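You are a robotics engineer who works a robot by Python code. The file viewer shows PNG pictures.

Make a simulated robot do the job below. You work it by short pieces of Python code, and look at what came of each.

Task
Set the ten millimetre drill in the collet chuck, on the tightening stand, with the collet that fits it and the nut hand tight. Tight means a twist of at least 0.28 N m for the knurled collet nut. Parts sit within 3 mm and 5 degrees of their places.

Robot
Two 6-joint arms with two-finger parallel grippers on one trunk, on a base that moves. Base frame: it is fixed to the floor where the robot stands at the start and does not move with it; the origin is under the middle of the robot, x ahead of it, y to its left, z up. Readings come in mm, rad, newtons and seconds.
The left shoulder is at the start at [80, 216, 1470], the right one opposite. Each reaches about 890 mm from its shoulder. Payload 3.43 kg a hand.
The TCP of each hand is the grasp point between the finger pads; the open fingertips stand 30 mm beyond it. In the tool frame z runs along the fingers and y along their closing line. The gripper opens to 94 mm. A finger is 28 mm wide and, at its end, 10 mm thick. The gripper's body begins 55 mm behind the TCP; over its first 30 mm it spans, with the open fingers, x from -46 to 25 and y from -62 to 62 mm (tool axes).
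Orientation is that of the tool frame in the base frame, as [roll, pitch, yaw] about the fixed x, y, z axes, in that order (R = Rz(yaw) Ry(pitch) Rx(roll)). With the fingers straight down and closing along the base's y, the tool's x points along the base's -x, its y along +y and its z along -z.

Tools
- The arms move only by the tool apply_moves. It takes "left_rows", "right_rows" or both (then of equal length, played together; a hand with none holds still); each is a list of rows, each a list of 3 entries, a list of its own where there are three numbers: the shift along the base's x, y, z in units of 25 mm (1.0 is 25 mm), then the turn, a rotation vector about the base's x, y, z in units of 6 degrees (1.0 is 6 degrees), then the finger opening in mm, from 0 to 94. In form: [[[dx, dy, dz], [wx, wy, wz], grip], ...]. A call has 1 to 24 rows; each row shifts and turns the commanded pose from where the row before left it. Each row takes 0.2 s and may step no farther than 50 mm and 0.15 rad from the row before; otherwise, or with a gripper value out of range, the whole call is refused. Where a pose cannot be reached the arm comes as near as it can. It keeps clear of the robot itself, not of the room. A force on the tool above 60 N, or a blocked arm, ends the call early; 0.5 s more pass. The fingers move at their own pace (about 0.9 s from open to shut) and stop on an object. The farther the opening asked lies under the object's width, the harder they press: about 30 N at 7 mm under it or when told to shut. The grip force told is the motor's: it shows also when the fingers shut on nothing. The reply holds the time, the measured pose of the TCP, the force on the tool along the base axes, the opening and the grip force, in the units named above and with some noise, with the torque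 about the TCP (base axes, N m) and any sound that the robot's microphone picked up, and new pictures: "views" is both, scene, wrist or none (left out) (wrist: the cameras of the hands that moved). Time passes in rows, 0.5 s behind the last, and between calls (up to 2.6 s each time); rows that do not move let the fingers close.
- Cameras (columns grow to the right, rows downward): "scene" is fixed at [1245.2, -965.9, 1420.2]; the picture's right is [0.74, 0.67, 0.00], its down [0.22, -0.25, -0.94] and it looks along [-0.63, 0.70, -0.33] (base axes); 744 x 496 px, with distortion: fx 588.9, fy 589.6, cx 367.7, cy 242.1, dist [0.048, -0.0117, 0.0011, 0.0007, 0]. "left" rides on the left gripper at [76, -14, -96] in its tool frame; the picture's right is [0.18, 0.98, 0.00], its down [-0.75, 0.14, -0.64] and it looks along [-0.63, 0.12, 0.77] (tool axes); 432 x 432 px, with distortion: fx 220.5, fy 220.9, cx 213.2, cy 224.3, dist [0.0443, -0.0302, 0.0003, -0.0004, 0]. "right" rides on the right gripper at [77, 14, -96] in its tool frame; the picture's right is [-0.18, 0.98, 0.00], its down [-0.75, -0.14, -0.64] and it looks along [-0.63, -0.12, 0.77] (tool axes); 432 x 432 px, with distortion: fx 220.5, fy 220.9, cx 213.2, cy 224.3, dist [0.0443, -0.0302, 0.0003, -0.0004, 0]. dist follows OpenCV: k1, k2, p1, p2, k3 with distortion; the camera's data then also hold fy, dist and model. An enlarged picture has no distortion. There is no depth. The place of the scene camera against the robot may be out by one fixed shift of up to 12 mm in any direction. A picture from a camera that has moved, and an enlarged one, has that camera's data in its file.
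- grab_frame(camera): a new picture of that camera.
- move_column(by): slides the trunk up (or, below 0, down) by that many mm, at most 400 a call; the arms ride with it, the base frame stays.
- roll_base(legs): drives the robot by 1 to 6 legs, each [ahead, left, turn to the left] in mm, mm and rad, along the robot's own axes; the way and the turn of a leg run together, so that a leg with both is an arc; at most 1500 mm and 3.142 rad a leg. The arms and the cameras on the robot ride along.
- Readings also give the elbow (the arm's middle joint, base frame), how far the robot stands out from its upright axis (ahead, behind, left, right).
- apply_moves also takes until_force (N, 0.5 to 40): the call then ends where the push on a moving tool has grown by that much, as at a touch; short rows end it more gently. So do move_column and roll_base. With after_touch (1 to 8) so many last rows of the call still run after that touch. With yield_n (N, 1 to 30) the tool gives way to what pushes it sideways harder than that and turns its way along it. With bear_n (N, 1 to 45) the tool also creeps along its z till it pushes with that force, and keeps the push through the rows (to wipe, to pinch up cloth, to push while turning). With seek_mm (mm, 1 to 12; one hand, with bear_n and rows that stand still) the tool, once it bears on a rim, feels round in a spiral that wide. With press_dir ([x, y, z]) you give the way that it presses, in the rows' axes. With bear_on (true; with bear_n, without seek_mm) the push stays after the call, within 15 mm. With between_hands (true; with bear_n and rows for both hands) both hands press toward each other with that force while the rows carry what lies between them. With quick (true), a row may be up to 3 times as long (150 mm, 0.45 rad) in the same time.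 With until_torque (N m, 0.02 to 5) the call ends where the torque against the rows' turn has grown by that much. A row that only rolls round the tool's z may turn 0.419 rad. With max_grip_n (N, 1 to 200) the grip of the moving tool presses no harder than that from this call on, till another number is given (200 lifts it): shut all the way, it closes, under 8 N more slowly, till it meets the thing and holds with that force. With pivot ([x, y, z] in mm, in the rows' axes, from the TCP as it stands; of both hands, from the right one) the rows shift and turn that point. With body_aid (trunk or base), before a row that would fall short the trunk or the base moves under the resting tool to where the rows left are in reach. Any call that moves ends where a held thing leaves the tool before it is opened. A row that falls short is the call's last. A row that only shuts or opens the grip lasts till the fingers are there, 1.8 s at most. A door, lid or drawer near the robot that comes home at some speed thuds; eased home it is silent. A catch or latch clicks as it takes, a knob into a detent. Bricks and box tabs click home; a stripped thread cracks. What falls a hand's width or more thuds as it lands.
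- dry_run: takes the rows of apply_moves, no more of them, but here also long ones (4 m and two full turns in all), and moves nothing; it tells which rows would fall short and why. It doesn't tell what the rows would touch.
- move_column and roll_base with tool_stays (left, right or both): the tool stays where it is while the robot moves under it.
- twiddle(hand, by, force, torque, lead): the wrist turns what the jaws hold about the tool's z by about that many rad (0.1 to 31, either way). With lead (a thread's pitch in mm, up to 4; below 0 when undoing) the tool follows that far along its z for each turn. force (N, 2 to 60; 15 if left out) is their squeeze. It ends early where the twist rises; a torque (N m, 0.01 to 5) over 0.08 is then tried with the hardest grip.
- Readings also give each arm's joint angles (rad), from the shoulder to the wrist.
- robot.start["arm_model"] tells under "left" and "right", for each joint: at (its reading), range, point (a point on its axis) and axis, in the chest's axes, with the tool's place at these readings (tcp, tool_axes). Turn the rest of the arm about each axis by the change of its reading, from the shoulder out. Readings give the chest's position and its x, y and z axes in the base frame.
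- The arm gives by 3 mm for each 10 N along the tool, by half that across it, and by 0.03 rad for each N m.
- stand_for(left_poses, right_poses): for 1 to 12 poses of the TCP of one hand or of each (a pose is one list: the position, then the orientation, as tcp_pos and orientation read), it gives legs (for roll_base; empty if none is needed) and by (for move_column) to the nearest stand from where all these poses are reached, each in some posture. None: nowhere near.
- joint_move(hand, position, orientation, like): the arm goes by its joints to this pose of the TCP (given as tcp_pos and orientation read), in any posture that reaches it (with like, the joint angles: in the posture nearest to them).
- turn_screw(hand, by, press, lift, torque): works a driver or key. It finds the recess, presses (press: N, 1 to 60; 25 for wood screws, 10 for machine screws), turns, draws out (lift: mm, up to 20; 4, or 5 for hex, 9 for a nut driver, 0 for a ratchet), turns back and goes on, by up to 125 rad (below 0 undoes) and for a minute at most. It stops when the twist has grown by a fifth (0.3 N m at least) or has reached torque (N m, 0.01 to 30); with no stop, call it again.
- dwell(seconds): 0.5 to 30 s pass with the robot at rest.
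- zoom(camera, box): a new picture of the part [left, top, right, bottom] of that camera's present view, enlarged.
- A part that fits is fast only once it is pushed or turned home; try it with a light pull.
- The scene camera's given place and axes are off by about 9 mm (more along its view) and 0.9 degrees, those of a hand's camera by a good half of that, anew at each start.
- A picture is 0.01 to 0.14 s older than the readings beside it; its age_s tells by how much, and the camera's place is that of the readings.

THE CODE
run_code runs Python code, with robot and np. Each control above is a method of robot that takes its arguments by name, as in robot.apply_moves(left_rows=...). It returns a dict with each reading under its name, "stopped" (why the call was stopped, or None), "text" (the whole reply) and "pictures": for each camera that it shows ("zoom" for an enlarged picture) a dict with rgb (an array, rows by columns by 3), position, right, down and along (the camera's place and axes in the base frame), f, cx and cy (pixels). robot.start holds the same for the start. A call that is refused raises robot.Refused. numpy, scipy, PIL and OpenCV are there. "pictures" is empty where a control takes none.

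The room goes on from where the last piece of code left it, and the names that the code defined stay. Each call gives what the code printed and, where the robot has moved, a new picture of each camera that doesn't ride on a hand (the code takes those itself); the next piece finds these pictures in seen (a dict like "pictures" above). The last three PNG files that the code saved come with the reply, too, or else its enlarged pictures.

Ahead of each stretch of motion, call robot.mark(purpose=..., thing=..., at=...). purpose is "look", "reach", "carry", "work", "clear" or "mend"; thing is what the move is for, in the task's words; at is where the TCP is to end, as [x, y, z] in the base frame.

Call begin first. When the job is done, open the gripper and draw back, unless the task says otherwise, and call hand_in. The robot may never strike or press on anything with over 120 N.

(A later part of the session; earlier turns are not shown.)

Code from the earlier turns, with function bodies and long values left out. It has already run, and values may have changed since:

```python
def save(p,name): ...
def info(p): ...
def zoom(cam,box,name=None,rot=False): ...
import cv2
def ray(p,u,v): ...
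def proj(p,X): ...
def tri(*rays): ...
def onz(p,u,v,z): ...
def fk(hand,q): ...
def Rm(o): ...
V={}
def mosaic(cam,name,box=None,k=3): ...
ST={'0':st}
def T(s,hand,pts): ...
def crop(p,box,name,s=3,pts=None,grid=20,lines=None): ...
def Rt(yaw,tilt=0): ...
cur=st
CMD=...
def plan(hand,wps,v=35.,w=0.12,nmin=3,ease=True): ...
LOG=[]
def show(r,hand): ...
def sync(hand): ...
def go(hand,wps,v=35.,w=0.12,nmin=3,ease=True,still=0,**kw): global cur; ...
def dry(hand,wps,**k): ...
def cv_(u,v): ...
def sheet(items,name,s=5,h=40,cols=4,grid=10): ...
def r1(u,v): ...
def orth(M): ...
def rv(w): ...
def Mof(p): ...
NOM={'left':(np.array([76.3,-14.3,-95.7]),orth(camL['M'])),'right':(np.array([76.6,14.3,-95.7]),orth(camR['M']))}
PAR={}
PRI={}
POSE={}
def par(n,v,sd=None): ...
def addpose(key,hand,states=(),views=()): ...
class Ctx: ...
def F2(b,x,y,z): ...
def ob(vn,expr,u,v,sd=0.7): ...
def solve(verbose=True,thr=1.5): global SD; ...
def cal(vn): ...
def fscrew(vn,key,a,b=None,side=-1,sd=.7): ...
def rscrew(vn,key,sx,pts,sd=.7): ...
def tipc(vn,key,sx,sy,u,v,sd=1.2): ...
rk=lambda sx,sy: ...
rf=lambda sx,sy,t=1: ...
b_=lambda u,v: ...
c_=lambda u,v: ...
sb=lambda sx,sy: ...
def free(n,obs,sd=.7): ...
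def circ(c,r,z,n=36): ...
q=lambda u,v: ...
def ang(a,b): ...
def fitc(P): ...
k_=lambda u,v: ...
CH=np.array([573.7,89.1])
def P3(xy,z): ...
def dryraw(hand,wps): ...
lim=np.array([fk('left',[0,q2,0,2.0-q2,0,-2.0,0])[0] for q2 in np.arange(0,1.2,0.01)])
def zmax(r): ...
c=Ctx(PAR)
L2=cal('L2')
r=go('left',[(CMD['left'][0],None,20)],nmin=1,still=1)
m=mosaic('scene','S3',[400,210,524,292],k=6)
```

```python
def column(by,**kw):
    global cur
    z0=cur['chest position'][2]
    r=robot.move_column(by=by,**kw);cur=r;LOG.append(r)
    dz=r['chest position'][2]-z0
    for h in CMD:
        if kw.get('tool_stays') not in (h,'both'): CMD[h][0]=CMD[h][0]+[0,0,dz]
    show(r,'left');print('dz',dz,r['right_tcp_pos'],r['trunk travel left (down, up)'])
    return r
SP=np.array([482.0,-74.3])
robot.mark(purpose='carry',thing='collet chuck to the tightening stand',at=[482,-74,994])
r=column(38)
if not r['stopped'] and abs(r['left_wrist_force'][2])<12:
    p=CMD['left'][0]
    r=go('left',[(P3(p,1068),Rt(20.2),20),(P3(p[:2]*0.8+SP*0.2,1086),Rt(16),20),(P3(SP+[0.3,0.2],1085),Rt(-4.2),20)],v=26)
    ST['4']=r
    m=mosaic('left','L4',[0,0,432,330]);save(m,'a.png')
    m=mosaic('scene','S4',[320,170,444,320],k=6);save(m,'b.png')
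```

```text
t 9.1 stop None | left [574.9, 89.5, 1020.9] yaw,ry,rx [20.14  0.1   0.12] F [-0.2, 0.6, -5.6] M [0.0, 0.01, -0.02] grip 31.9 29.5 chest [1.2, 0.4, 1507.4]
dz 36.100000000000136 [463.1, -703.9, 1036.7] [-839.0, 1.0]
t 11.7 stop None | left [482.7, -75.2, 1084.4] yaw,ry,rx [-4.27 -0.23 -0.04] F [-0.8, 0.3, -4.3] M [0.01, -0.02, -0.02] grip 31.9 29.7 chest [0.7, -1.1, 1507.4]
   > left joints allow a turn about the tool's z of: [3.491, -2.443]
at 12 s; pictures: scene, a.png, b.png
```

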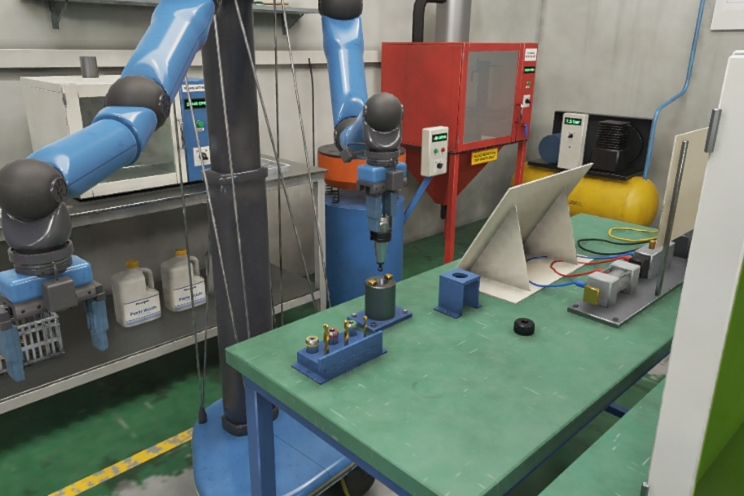

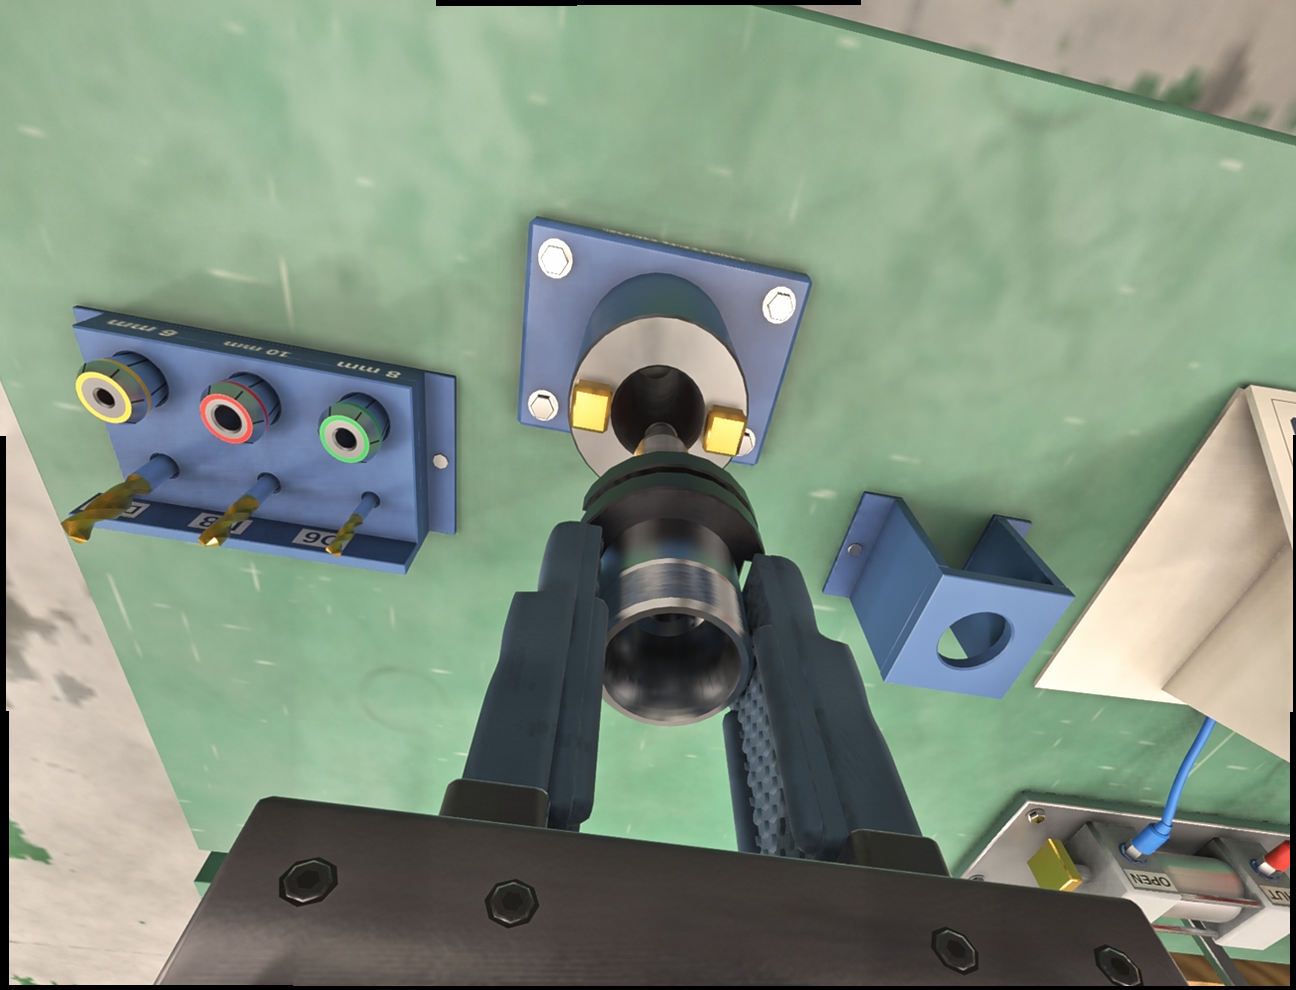

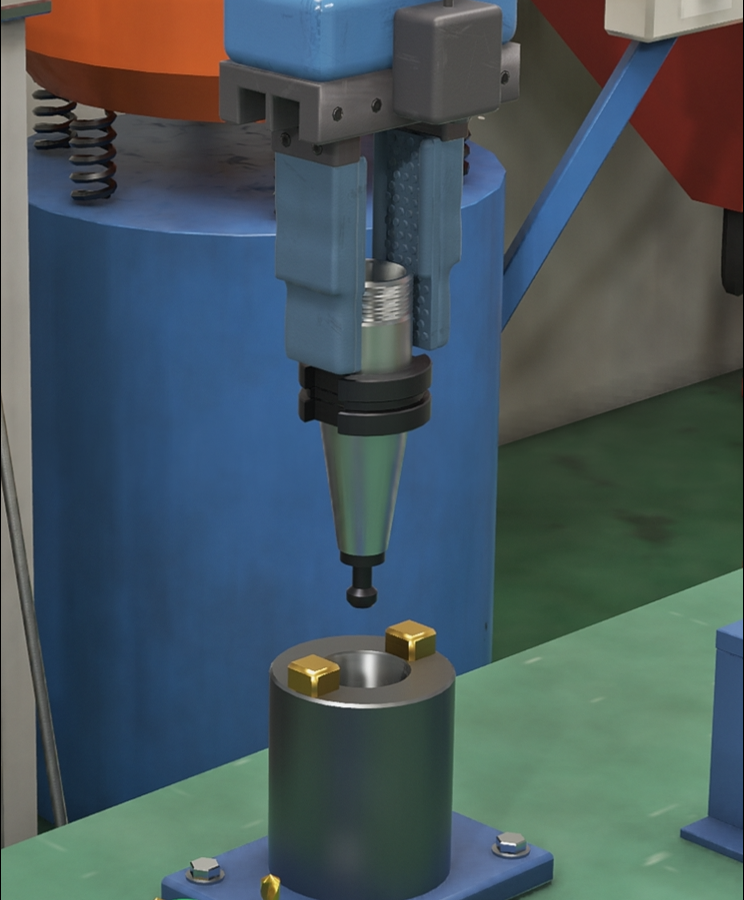

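```python
addpose('l3','left',[ST['3']],['L3']);addpose('l4','left',[ST['4']],['L4'])
mosaic('left','L4r',[15,95,160,200],k=6);V['L4r']['pose']='l4'
mosaic('left','L4s',[165,65,280,250],k=6);V['L4s']['pose']='l4'
c=Ctx(PAR)
crop(V['L4r'],[0,0,870,630],'a.png',2,grid=50)
crop(V['L4s'],[0,0,690,1110],'b.png',1.5,grid=50,pts=np.r_[c.pr('L4s',circ(SP,17.2,937.3)),c.pr('L4s',[eval(sb(i,j)) for i in (-1,1) for j in (-1,1)]),c.pr('L4s',c.T('l4',circ([0,0],13.5,3))),c.pr('L4s',c.T('l4',circ([0,0],23,35)))])
crop(V['S4'],[240,60,540,720],'c.png',2,grid=50,pts=np.r_[c.pr('S4',circ(SP,17.2,937.3)),c.pr('S4',c.T('l4',circ([0,0],23,55.2))),c.pr('S4',c.T('l4',circ([0,0],5.5,122,12)))]);
```

```text
at 12 s; pictures: a.png, b.png, c.png
```

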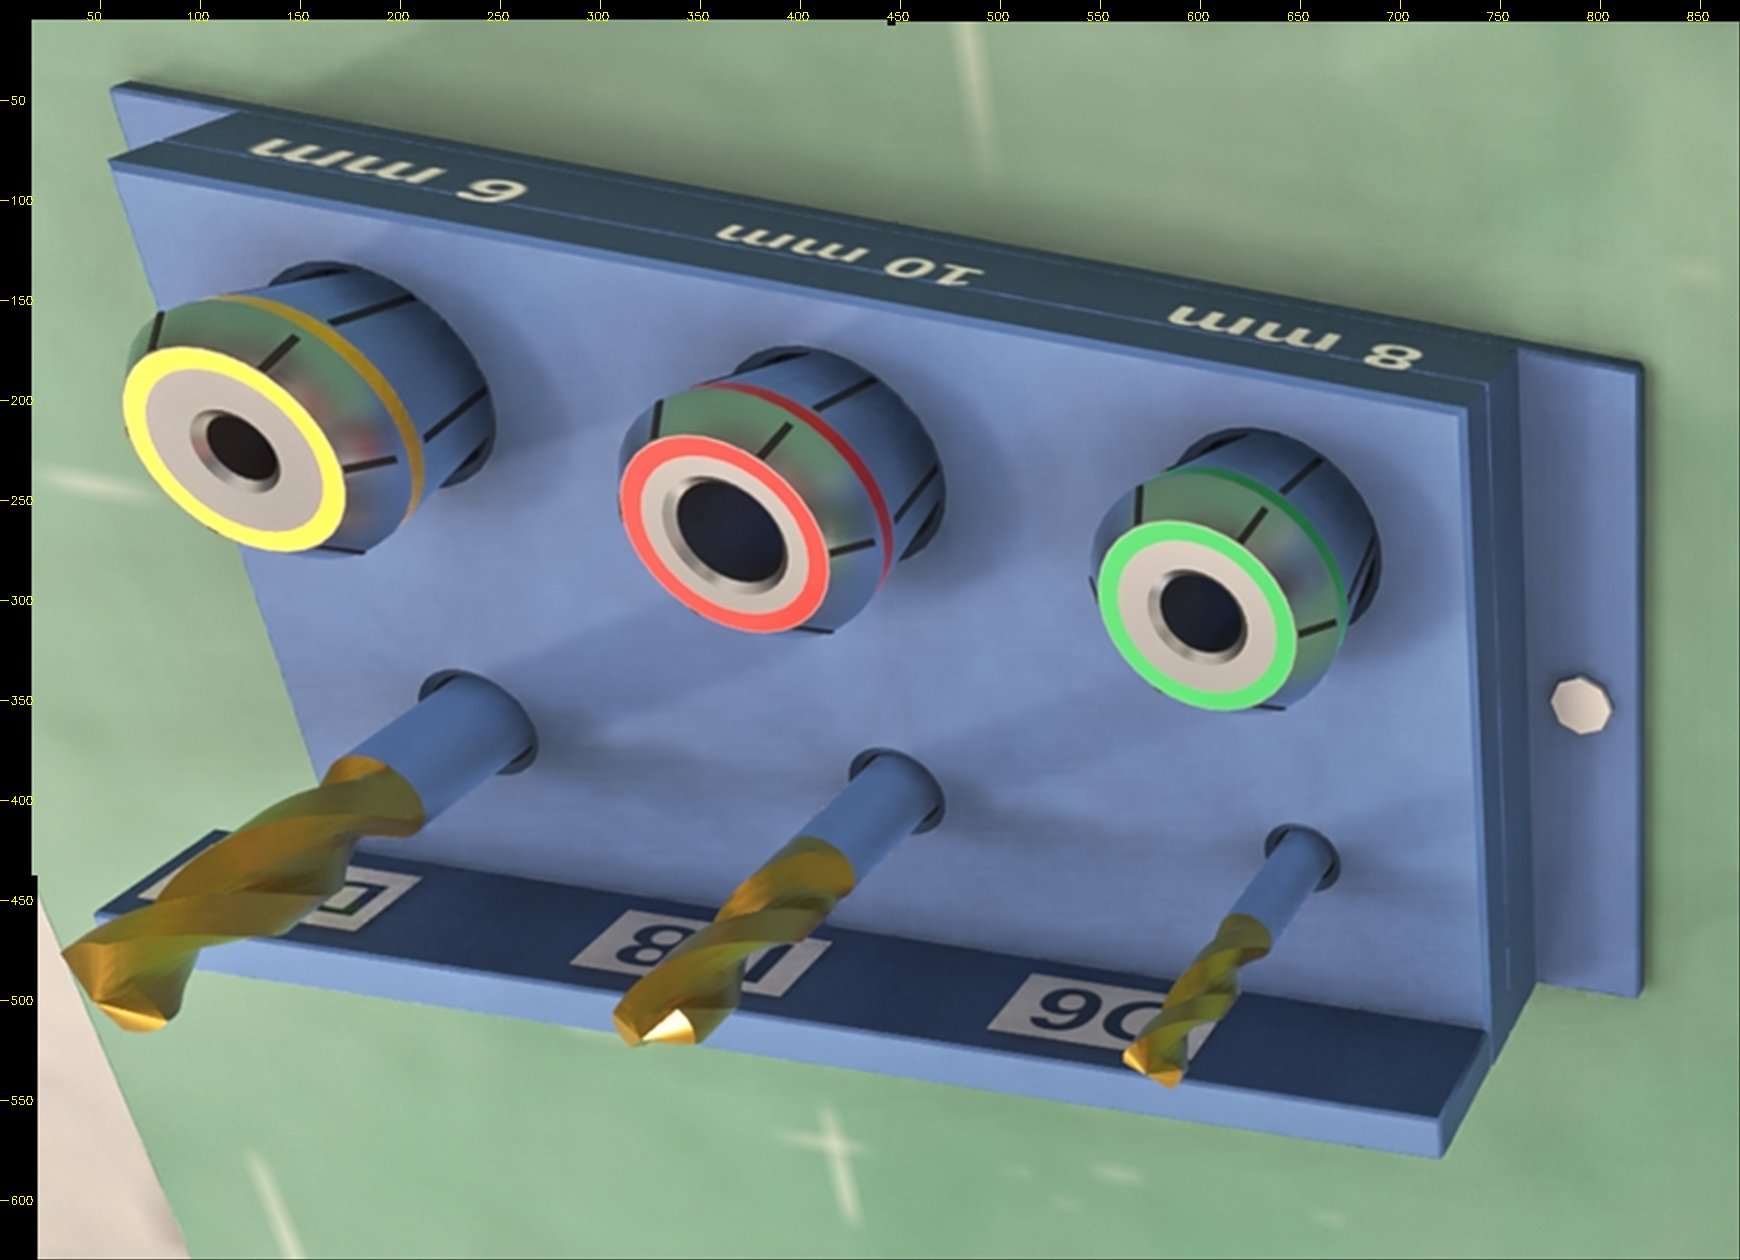

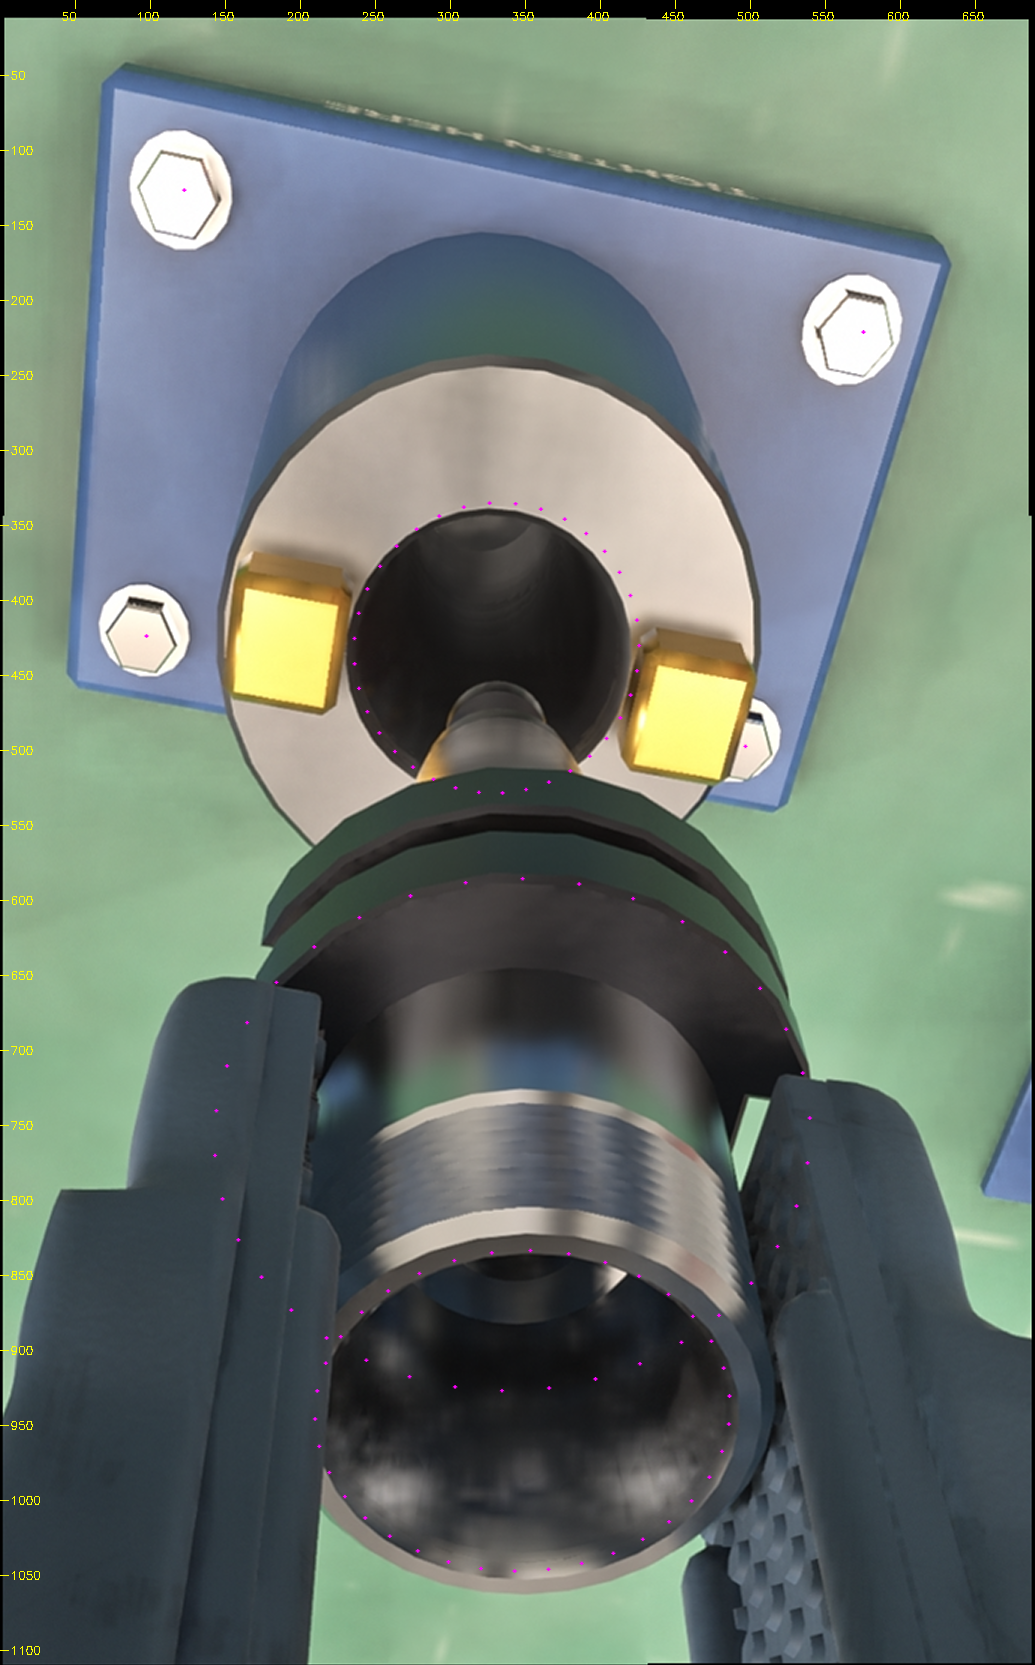

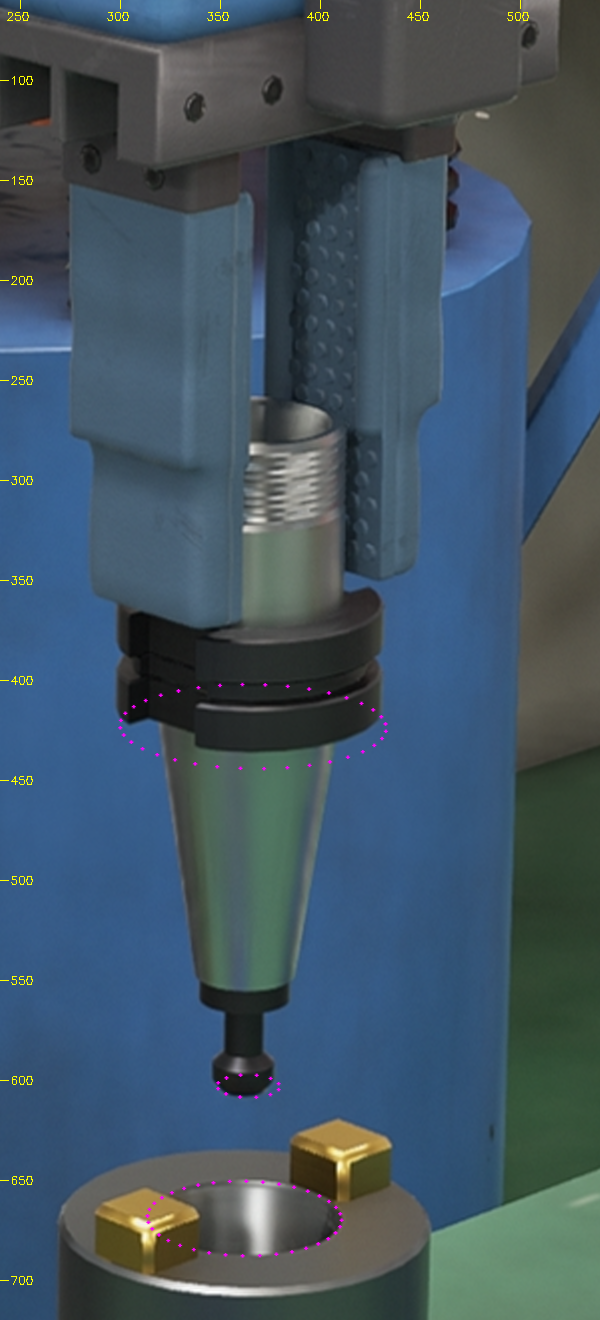

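```python
for k in POSE: PRI['n'+k]=(np.zeros(6),np.array([.9,.9,1.3,.001,.001,.001]))
h=lambda u,v:(u/1.5,v/1.5)
ob('L4s',sb(-1,-1),*h(177,194.5),1.2);ob('L4s',sb(-1,1),*h(856.5,336.5),1.2);ob('L4s',sb(1,-1),*h(141,641.5),1.2)
g_=lambda u,v:(240+u/2,60+v/2)
rscrew('S4','l4',-1,[g_(194,107),g_(272,90),None,g_(529,34)]);fscrew('S4','l4',g_(91,158))
ob('L4',rk(-1,1),1075,595,1.2);ob('L4',rk(1,1),1001.5,698.5,1);ob('L4',rk(1,-1),882.5,681,1);ob('L4','c.p1',1035,686.5,1)
crop(V['S0'],[370,960,880,1330],'a.png',3.2)
solve(['sc','cleft','cright','tz','rk','sb','rs','tip','nl0','nl1','nl2','nl4','nr0'])
c=Ctx(PAR);print(c.pose('l4'),POSE['l4'][1],V['L4']['position'],V['L4s']['position'])
```

```text
cost 16.9 n 232 94

sc [-6.539 13.152 -2.042  0.012 -0.004 -0.01 ] +- [2.044 1.615 2.033 0.002 0.002 0.001]
cleft [-3.238 -3.002 -2.936  0.001 -0.007 -0.005] +- [0.155 0.471 0.577 0.001 0.001 0.001]
cright [-0.875  0.19  -6.279  0.003  0.002 -0.004] +- [0.291 0.545 0.601 0.003 0.003 0.002]
nl0 [ 0.391 -0.087  0.987 -0.     0.001  0.   ] +- [0.488 0.514 0.661 0.001 0.001 0.001]
nl1 [-0.003 -0.074 -0.308  0.    -0.     0.   ] +- [0.599 0.607 0.704 0.001 0.001 0.001]
nr0 [-0.047 -0.179 -0.14  -0.     0.    -0.   ] +- [0.86  0.868 0.948 0.001 0.001 0.001]
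rs [ 24.194  21.671  39.46  -64.223] +- [0.227 0.082 0.116 0.687]
tip [13.651  0.947 30.017] +- [0.17  0.191 0.636]
tz [849.643] +- [0.975]
rk [573.87   89.438  -0.067] +- [0.553 0.533 0.002]
sb [482.276 -74.691  -0.068] +- [0.603 0.507 0.003]
nl2 [ 0.068 -0.275 -0.812  0.    -0.     0.   ] +- [0.493 0.496 0.684 0.001 0.001 0.001]
nl4 [-0.344  0.526  0.343  0.     0.    -0.   ] +- [0.521 0.495 0.634 0.001 0.001 0.001]
(array([ 482.102,  -74.337, 1085.12 ]), array([[-0.997,  0.075,  0.003],
       [ 0.075,  0.997,  0.   ],
       [-0.003,  0.   , -1.   ]])) [ 482.445  -74.863 1084.777] [ 404.3  -84.8 1181.5] [ 404.3  -84.8 1181.5]
at 12 s; pictures: a.png
```

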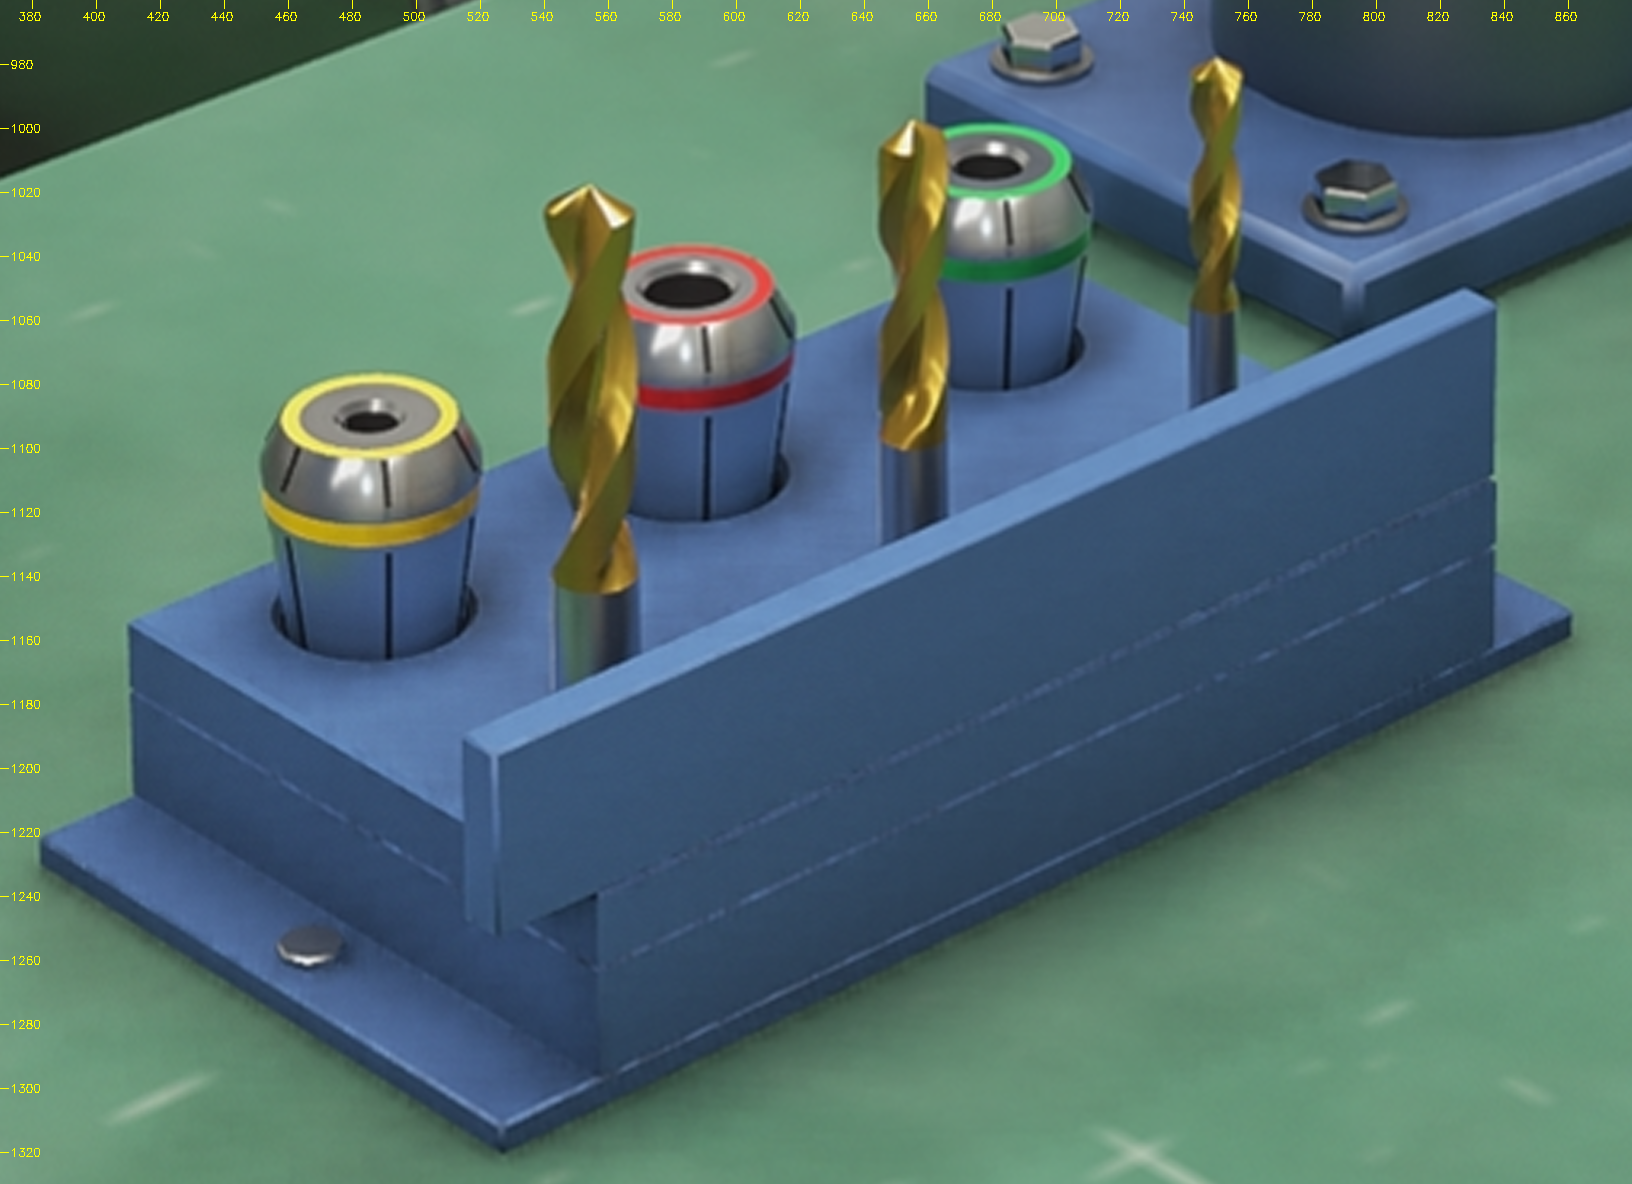

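```python
e_=lambda u,v:(370+u/3.2,960+v/3.2)
free('cy',[('S0',*e_(369.5,415.5)),('L4r',234/2,450/2)]);free('cr',[('S0',*e_(688,284)),('L4r',725/2,534.5/2)]);free('cg',[('S0',*e_(989,160)),('L4r',1198/2,616/2)])
free('dt',[('S0',*e_(590,184)),('L4r',97/2,1003/2)],1.)
free('q1',[('S0',*e_(128,623)),('L4r',107/2,161/2)],1.);free('q2',[('S0',*e_(1497,304)),('L4r',1441/2,1159/2)],1.);free('q3',[('S0',*e_(1573,612)),('L4r',1640/2,998/2)],1.);free('q4',[('S0',*e_(40,841)),('L4r',109/2,90/2)],1.)
solve(['tz','sb','cy','cr','cg','dt','q1','q2','q3','q4','nl4'])
c=Ctx(PAR);S4=cal('S4');p4=c.pose('l4')[0]
A_,B_=onz(S4,305,421.5,p4[2]-52.3),onz(S4,338.5,432.5,p4[2]-52.3);print(p4,A_,B_,ang(A_,B_),ang((A_+B_)/2,p4)-90)
p=CMD['left'][0]
r=go('left',[([p[0]+0.1,p[1]-0.2,1003],Rt(-4.2),20)],v=18)
ST['5']=r
m=mosaic('left','L5',[150,110,294,254],k=6);save(m,'a.png')
m=mosaic('scene','S5',[350,256,412,297],k=12);save(m,'b.png')
```

```text
cost 17.7 n 264 118

tz [849.598] +- [0.973]
sb [482.347 -74.643  -0.068] +- [0.595 0.503 0.003]
nl4 [-0.301  0.514  0.335  0.     0.    -0.   ] +- [0.517 0.49  0.633 0.001 0.001 0.001]
cy [ 512.947 -300.399  901.747] +- [0.77  0.606 0.968]
cr [ 516.217 -252.398  901.732] +- [0.725 0.57  0.962]
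cg [ 519.513 -204.412  901.683] +- [0.685 0.54  0.959]
dt [ 553.043 -302.752  945.848] +- [0.786 0.635 0.972]
q1 [ 493.773 -321.176  875.96 ] +- [0.812 0.657 1.006]
q2 [ 586.814 -187.282  899.465] +- [0.728 0.56  0.985]
q3 [ 587.903 -173.117  852.978] +- [0.746 0.574 1.01 ]
q4 [ 493.167 -335.165  853.105] +- [0.841 0.672 1.018]
[ 482.145  -74.349 1085.112] [ 473.266  -96.202 1032.812] [ 489.367  -97.086 1032.812] -3.1415622584172156 -2.1278832461876505
t 14.2 stop None | left [482.6, -75.5, 1004.8] yaw,ry,rx [-4.16 -0.11 -0.03] F [0.2, -0.3, -4.6] M [0.02, 0.02, 0.01] grip 31.9 30.1 chest [1.0, -0.9, 1507.4]
   > left joints allow a turn about the tool's z of: [3.491, -2.443]
at 14 s; pictures: scene, a.png, b.png
```

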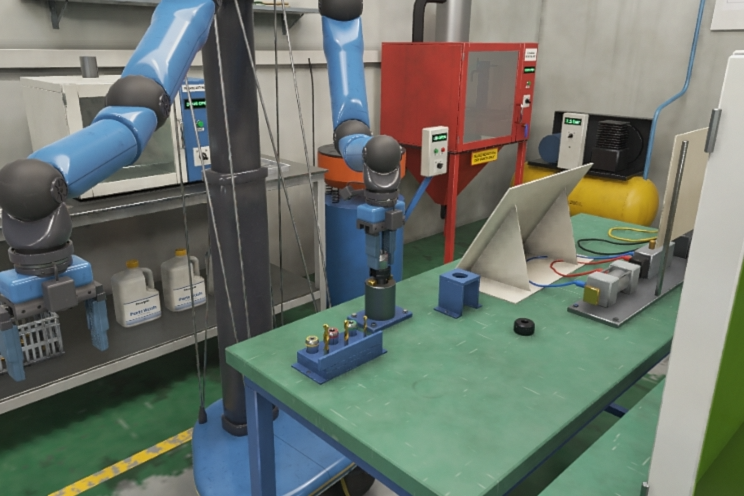

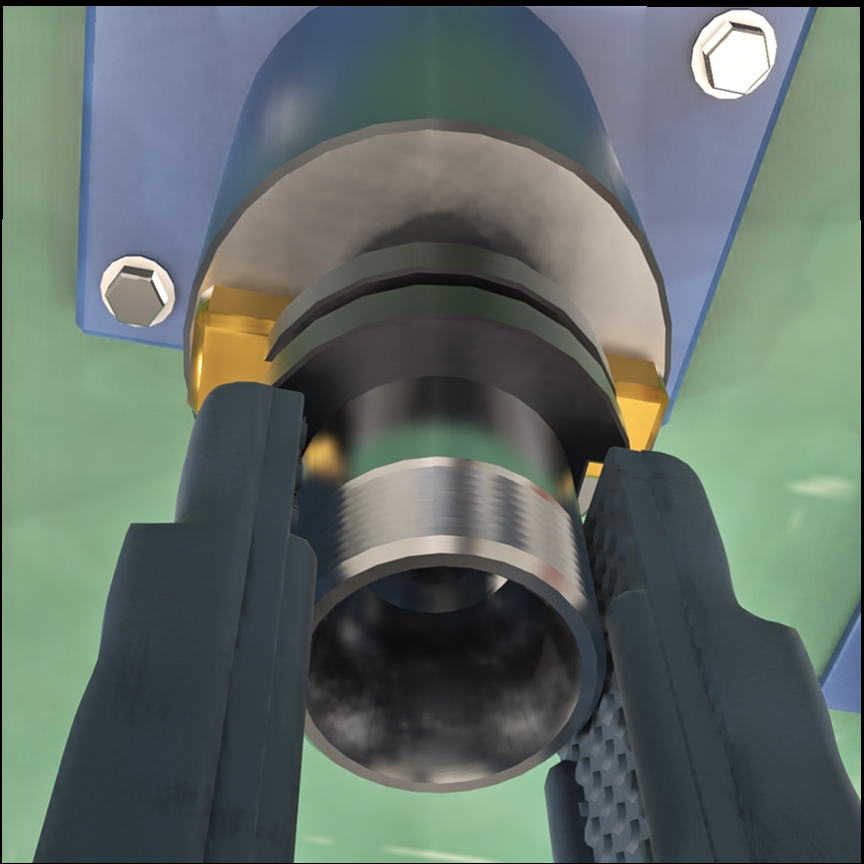

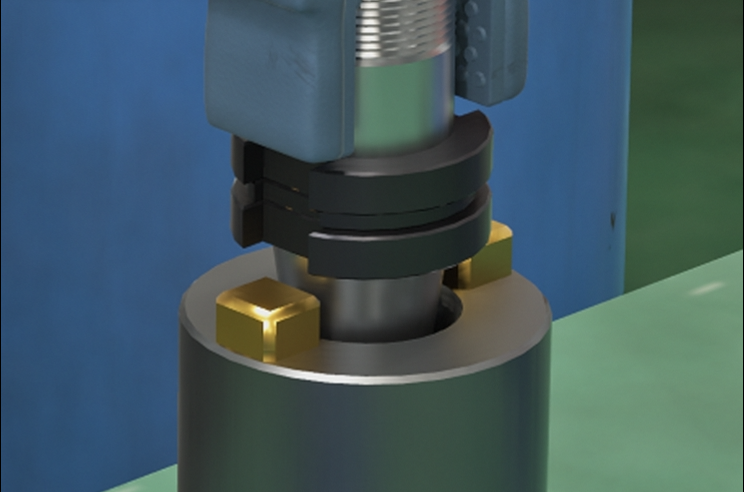

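```python
p=CMD['left'][0]
r=go('left',[([p[0]+0.2,p[1]+0.6,999],Rt(-4.5),20),([p[0]+0.2,p[1]+0.6,985],Rt(-4.5),20)],v=2.5,ease=False,until_force=8)
ST['6']=r
m=mosaic('scene','S6',[350,256,412,297],k=12);save(m,'b.png')
```

```text
t 16.6 stop stopped in row 8 (left hand): the force on the tool changed by as much as was asked; the commanded pose now lies on the row's line, as far along as the tool got | left [483.3, -74.6, 990.5] yaw,ry,rx [-4.73 -0.11 -0.1 ] F [1.1, -2.0, -4.8] M [-0.09, -0.07, -0.01] grip 31.9 29.9 chest [1.1, -1.1, 1507.3]
   > left joints allow a turn about the tool's z of: [3.491, -2.443]
   > stopped in row 8 (left hand): the force on the tool changed by as much as was asked; the commanded pose now lies on the row's line, as far along as the tool got
at 17 s; pictures: scene, b.png
```

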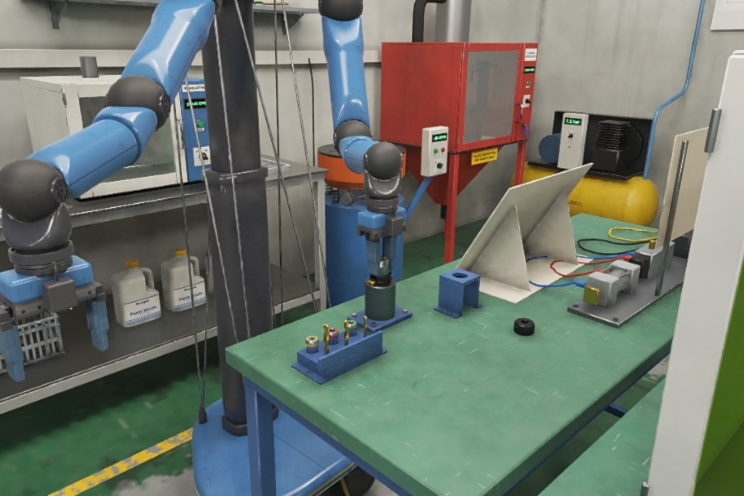

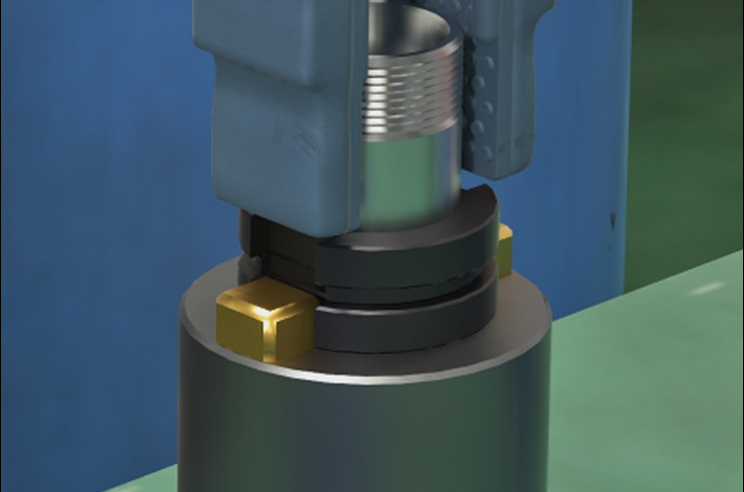

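```python
robot.mark(purpose='clear',thing='collet chuck',at=[630,70,1050])
p=CMD['left'][0]
r=go('left',[(p,None,50)],nmin=1)
r=go('left',[(P3(p,1030),None,58),(P3(p[:2]+[25,25],1050),Rt(-4.5),62),([630,70,1050],Rt(-4.5),66)],v=36)
ST['7']=r
robot.mark(purpose='reach',thing='10 mm collet',at=[516,-252,920])
CR=PAR['cr'][:2].copy()
r=go('right',[([508,-320,1000],Rt(-3),48),(P3(CR,975),Rt(-3.9),40),(P3(CR,952),Rt(-3.9),38)],v=40)
ST['8']=r
m=mosaic('right','R8',[0,0,432,330]);save(m,'a.png')
m=mosaic('left','L7',[0,0,432,330]);save(m,'b.png')
m=mosaic('scene','S8',[280,230,420,380],k=6);save(m,'c.png')
```

```text
t 17.6 stop None | left [482.8, -73.5, 991.7] yaw,ry,rx [-4.79 -0.02  0.26] F [-0.5, -0.1, 0.6] M [0.0, -0.04, -0.01] grip 49.6 0.0 chest [0.3, -0.8, 1507.4]
   > left_mean force: [0.56, -0.95, -1.27]
   > right_mean force: [-0.23, -0.15, -0.13]
   > left joints allow a turn about the tool's z of: [3.491, -2.443]
t 19.9 stop None | left [630.1, 71.3, 1049.1] yaw,ry,rx [-4.79  0.35 -0.01] F [-0.1, -0.6, -0.4] M [-0.04, 0.02, 0.0] grip 65.7 0.0 chest [0.2, -0.8, 1507.4]
   > left joints allow a turn about the tool's z of: [3.142, -2.793]
t 23.2 stop None | right [517.5, -252.9, 953.0] yaw,ry,rx [-3.76  0.05  0.09] F [0.6, -0.6, 0.5] M [0.01, 0.0, 0.02] grip 39.2 0.1 chest [0.2, -0.7, 1507.4]
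   > right joints allow a turn about the tool's z of: [2.967, -2.967]
at 23 s; pictures: scene, a.png, b.png, c.png
```

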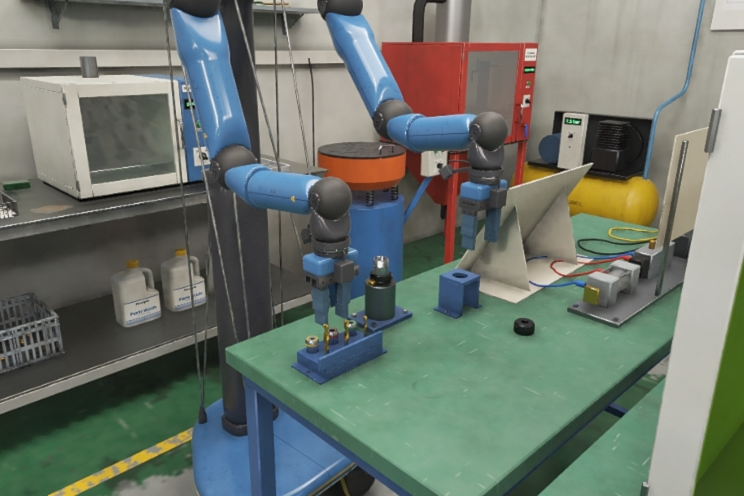

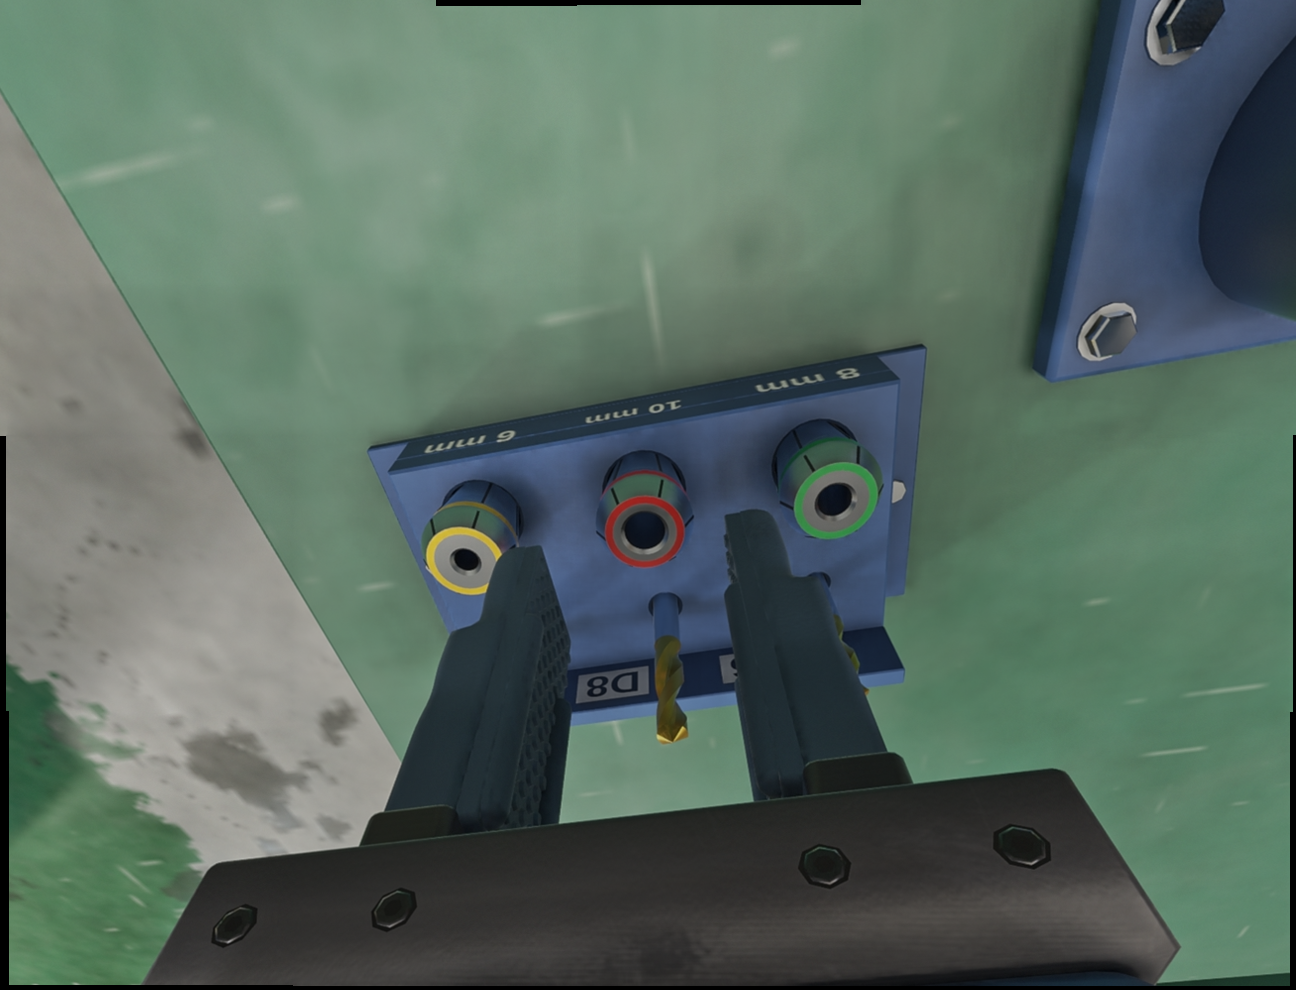

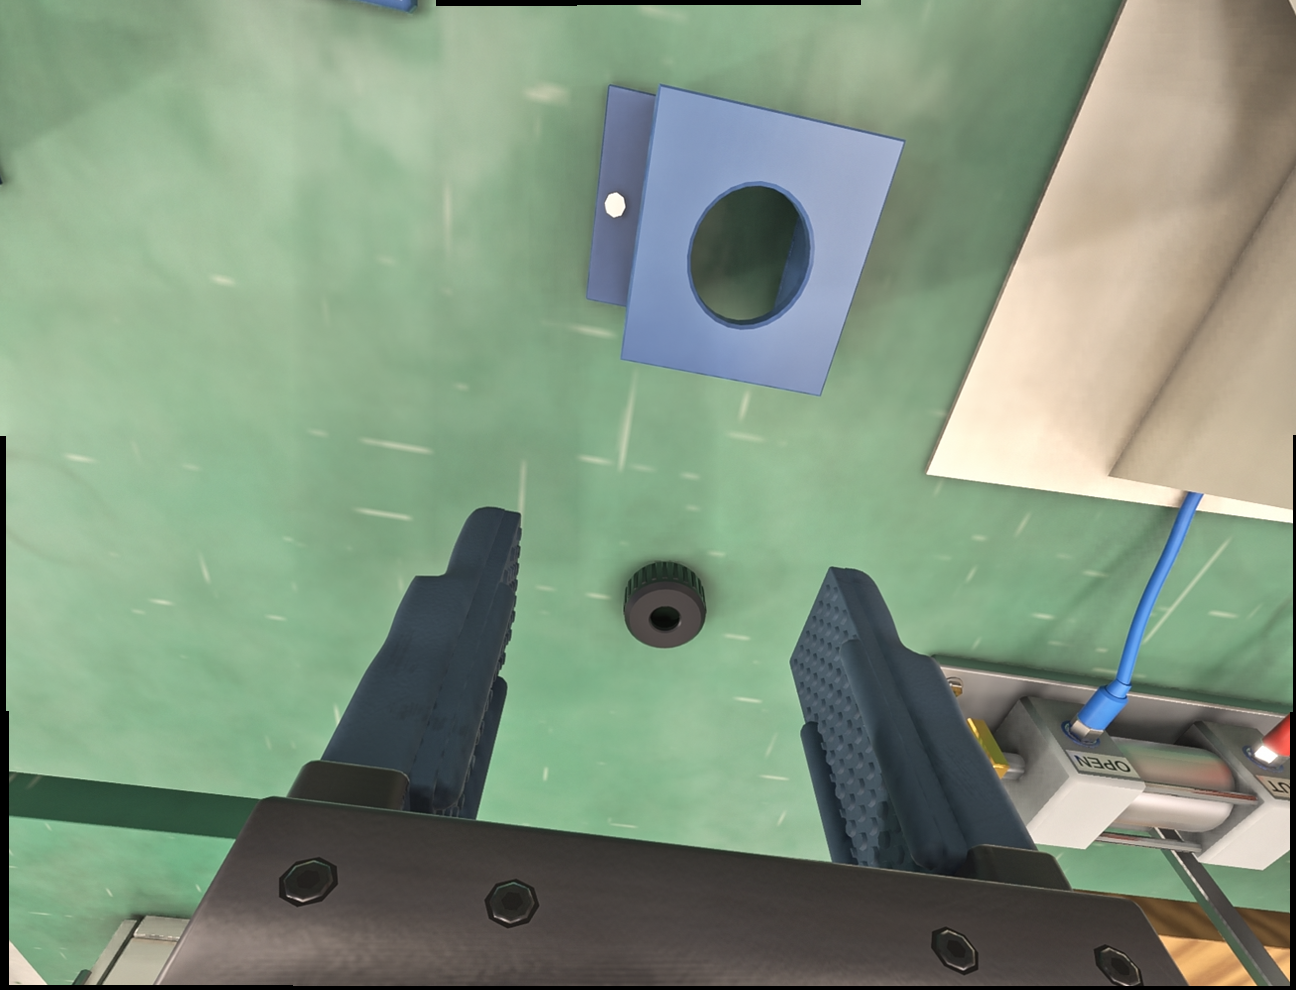

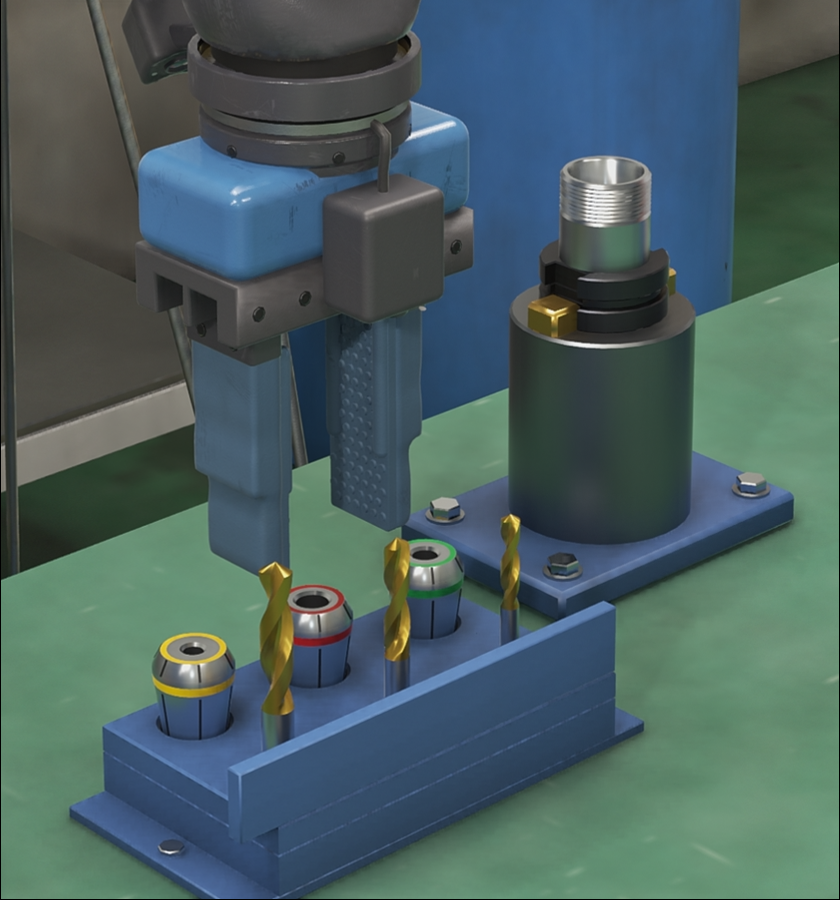

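```python
def addp(key,hand,states,views):
    addpose(key,hand,states,views);PRI['n'+key]=(np.zeros(6),np.array([.9,.9,1.3,.001,.001,.001]))
print(Rm(r['right_orientation']).T@(V['R8']['position']-np.array(r['right_tcp_pos'])))
addp('r8','right',[ST['8']],['R8']);addp('l7','left',[ST['7'],ST['8']],['L7'])
def ell(vn,box,fn):
    im=V[vn]['rgb'][box[1]:box[3],box[0]:box[2]].astype(float);im=cv2.resize(im,None,fx=4,fy=4,interpolation=cv2.INTER_LINEAR)
    m=fn(im[...,0],im[...,1],im[...,2]).astype(np.uint8)
    cs,_=cv2.findContours(m,cv2.RETR_EXTERNAL,cv2.CHAIN_APPROX_NONE);cc=max(cs,key=cv2.contourArea)
    pts=((cc[:,0]+0.5)/4-0.5+box[:2]).astype(np.float32)
    return cv2.fitEllipse(pts),pts
e,_=ell('R8',[595,485,695,575],lambda r,g,b:r-g>45);print(e)
ob('R8','c.cr',*e[0],1.);ob('R8','c.cg',835.5,501,1.2);ob('R8','c.cy',464.5,561,1.2)
ob('R8','c.q1',387.5,472,1.2);ob('R8','c.q4',368,449,1.2);ob('R8','c.q2',904.5,682,1.2);ob('R8','c.q3',905.5,595.5,1.2);ob('R8',sb(1,-1),1114,332,1.5)
rscrew('S8','r8',-1,[(258.5,314),(305,298),None,(455.5,246.5)],1.);tipc('S8','r8',1,1,331,500,1.5)
tipc('R8','r8',1,-1,541.5,546.5,2);tipc('R8','r8',1,1,725,515,2)
ob('L7',rk(-1,-1),659,84,1);ob('L7',rk(-1,1),905.5,140.5,1);ob('L7',rk(1,1),821.5,396,1);ob('L7',rk(1,-1),620.5,359.5,1);ob('L7','c.p1',926,474,1)
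free('nt',[('S0',1543,1005),('L7',665,618)],1.)
solve(['sc','cleft','cright','tz','sb','cr','dt','nt','nr8','nl7','tip'])
c=Ctx(PAR);print(c.pose('r8'),CMD['right'][0])
S8=cal('S8');print([(z,onz(S8,605.5,171,z)) for z in (986,987,988)])
crop(V['R8'],[520,430,780,760],'a.png',3,pts=np.r_[c.pr('R8',circ(PAR['cr'],10,PAR['cr'][2])),c.pr('R8',circ(PAR['cr'],13,PAR['cr'][2]-7))])
crop(V['S8'],[500,130,710,360],'b.png',4,pts=np.r_[c.pr('S8',circ(PAR['sb'],13.5,987)),c.pr('S8',circ(PAR['sb'],23,937.3))]);
```

```text
[ 76.361  13.885 -96.602]
((644.28662109375, 531.2710571289062), (71.3191909790039, 78.60416412353516), 88.50269317626953)
cost 26.0 n 318 133
  res L4s F2(c.sb,1*c.sbd[0],-1*c.sbd[1],c.tz[0]+c.sbd[2]) [-0.4 -1.9]

sc [-6.867 12.775 -1.693  0.011 -0.004 -0.011] +- [1.7   1.425 1.79  0.001 0.001 0.001]
cleft [-3.296 -3.147 -2.628  0.001 -0.007 -0.005] +- [0.128 0.454 0.547 0.001 0.001 0.001]
cright [-0.81   0.09  -5.989  0.003  0.001 -0.004] +- [0.196 0.505 0.562 0.003 0.002 0.001]
tip [13.658  0.84  30.002] +- [0.161 0.158 0.631]
tz [849.214] +- [0.902]
sb [482.592 -74.465  -0.069] +- [0.478 0.417 0.002]
cr [ 516.454 -252.295  901.283] +- [0.55  0.471 0.886]
dt [ 553.246 -302.635  945.457] +- [0.609 0.554 0.897]
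nr8 [-0.02  -0.141  0.665 -0.     0.     0.   ] +- [0.523 0.474 0.573 0.001 0.001 0.001]
nl7 [-0.557 -0.238 -0.183  0.    -0.     0.   ] +- [0.452 0.448 0.74  0.001 0.001 0.001]
nt [737.506  87.705 871.742] +- [0.681 0.745 0.998]
(array([ 517.537, -253.296,  954.085]), array([[-0.998,  0.067, -0.001],
       [ 0.067,  0.998,  0.003],
       [ 0.001,  0.003, -1.   ]])) [ 516.217 -252.398  952.   ]
[(986, array([477.719, -68.278, 986.   ])), (987, array([479.478, -70.323, 987.   ])), (988, array([481.237, -72.369, 988.   ]))]
at 23 s; pictures: a.png, b.png
```

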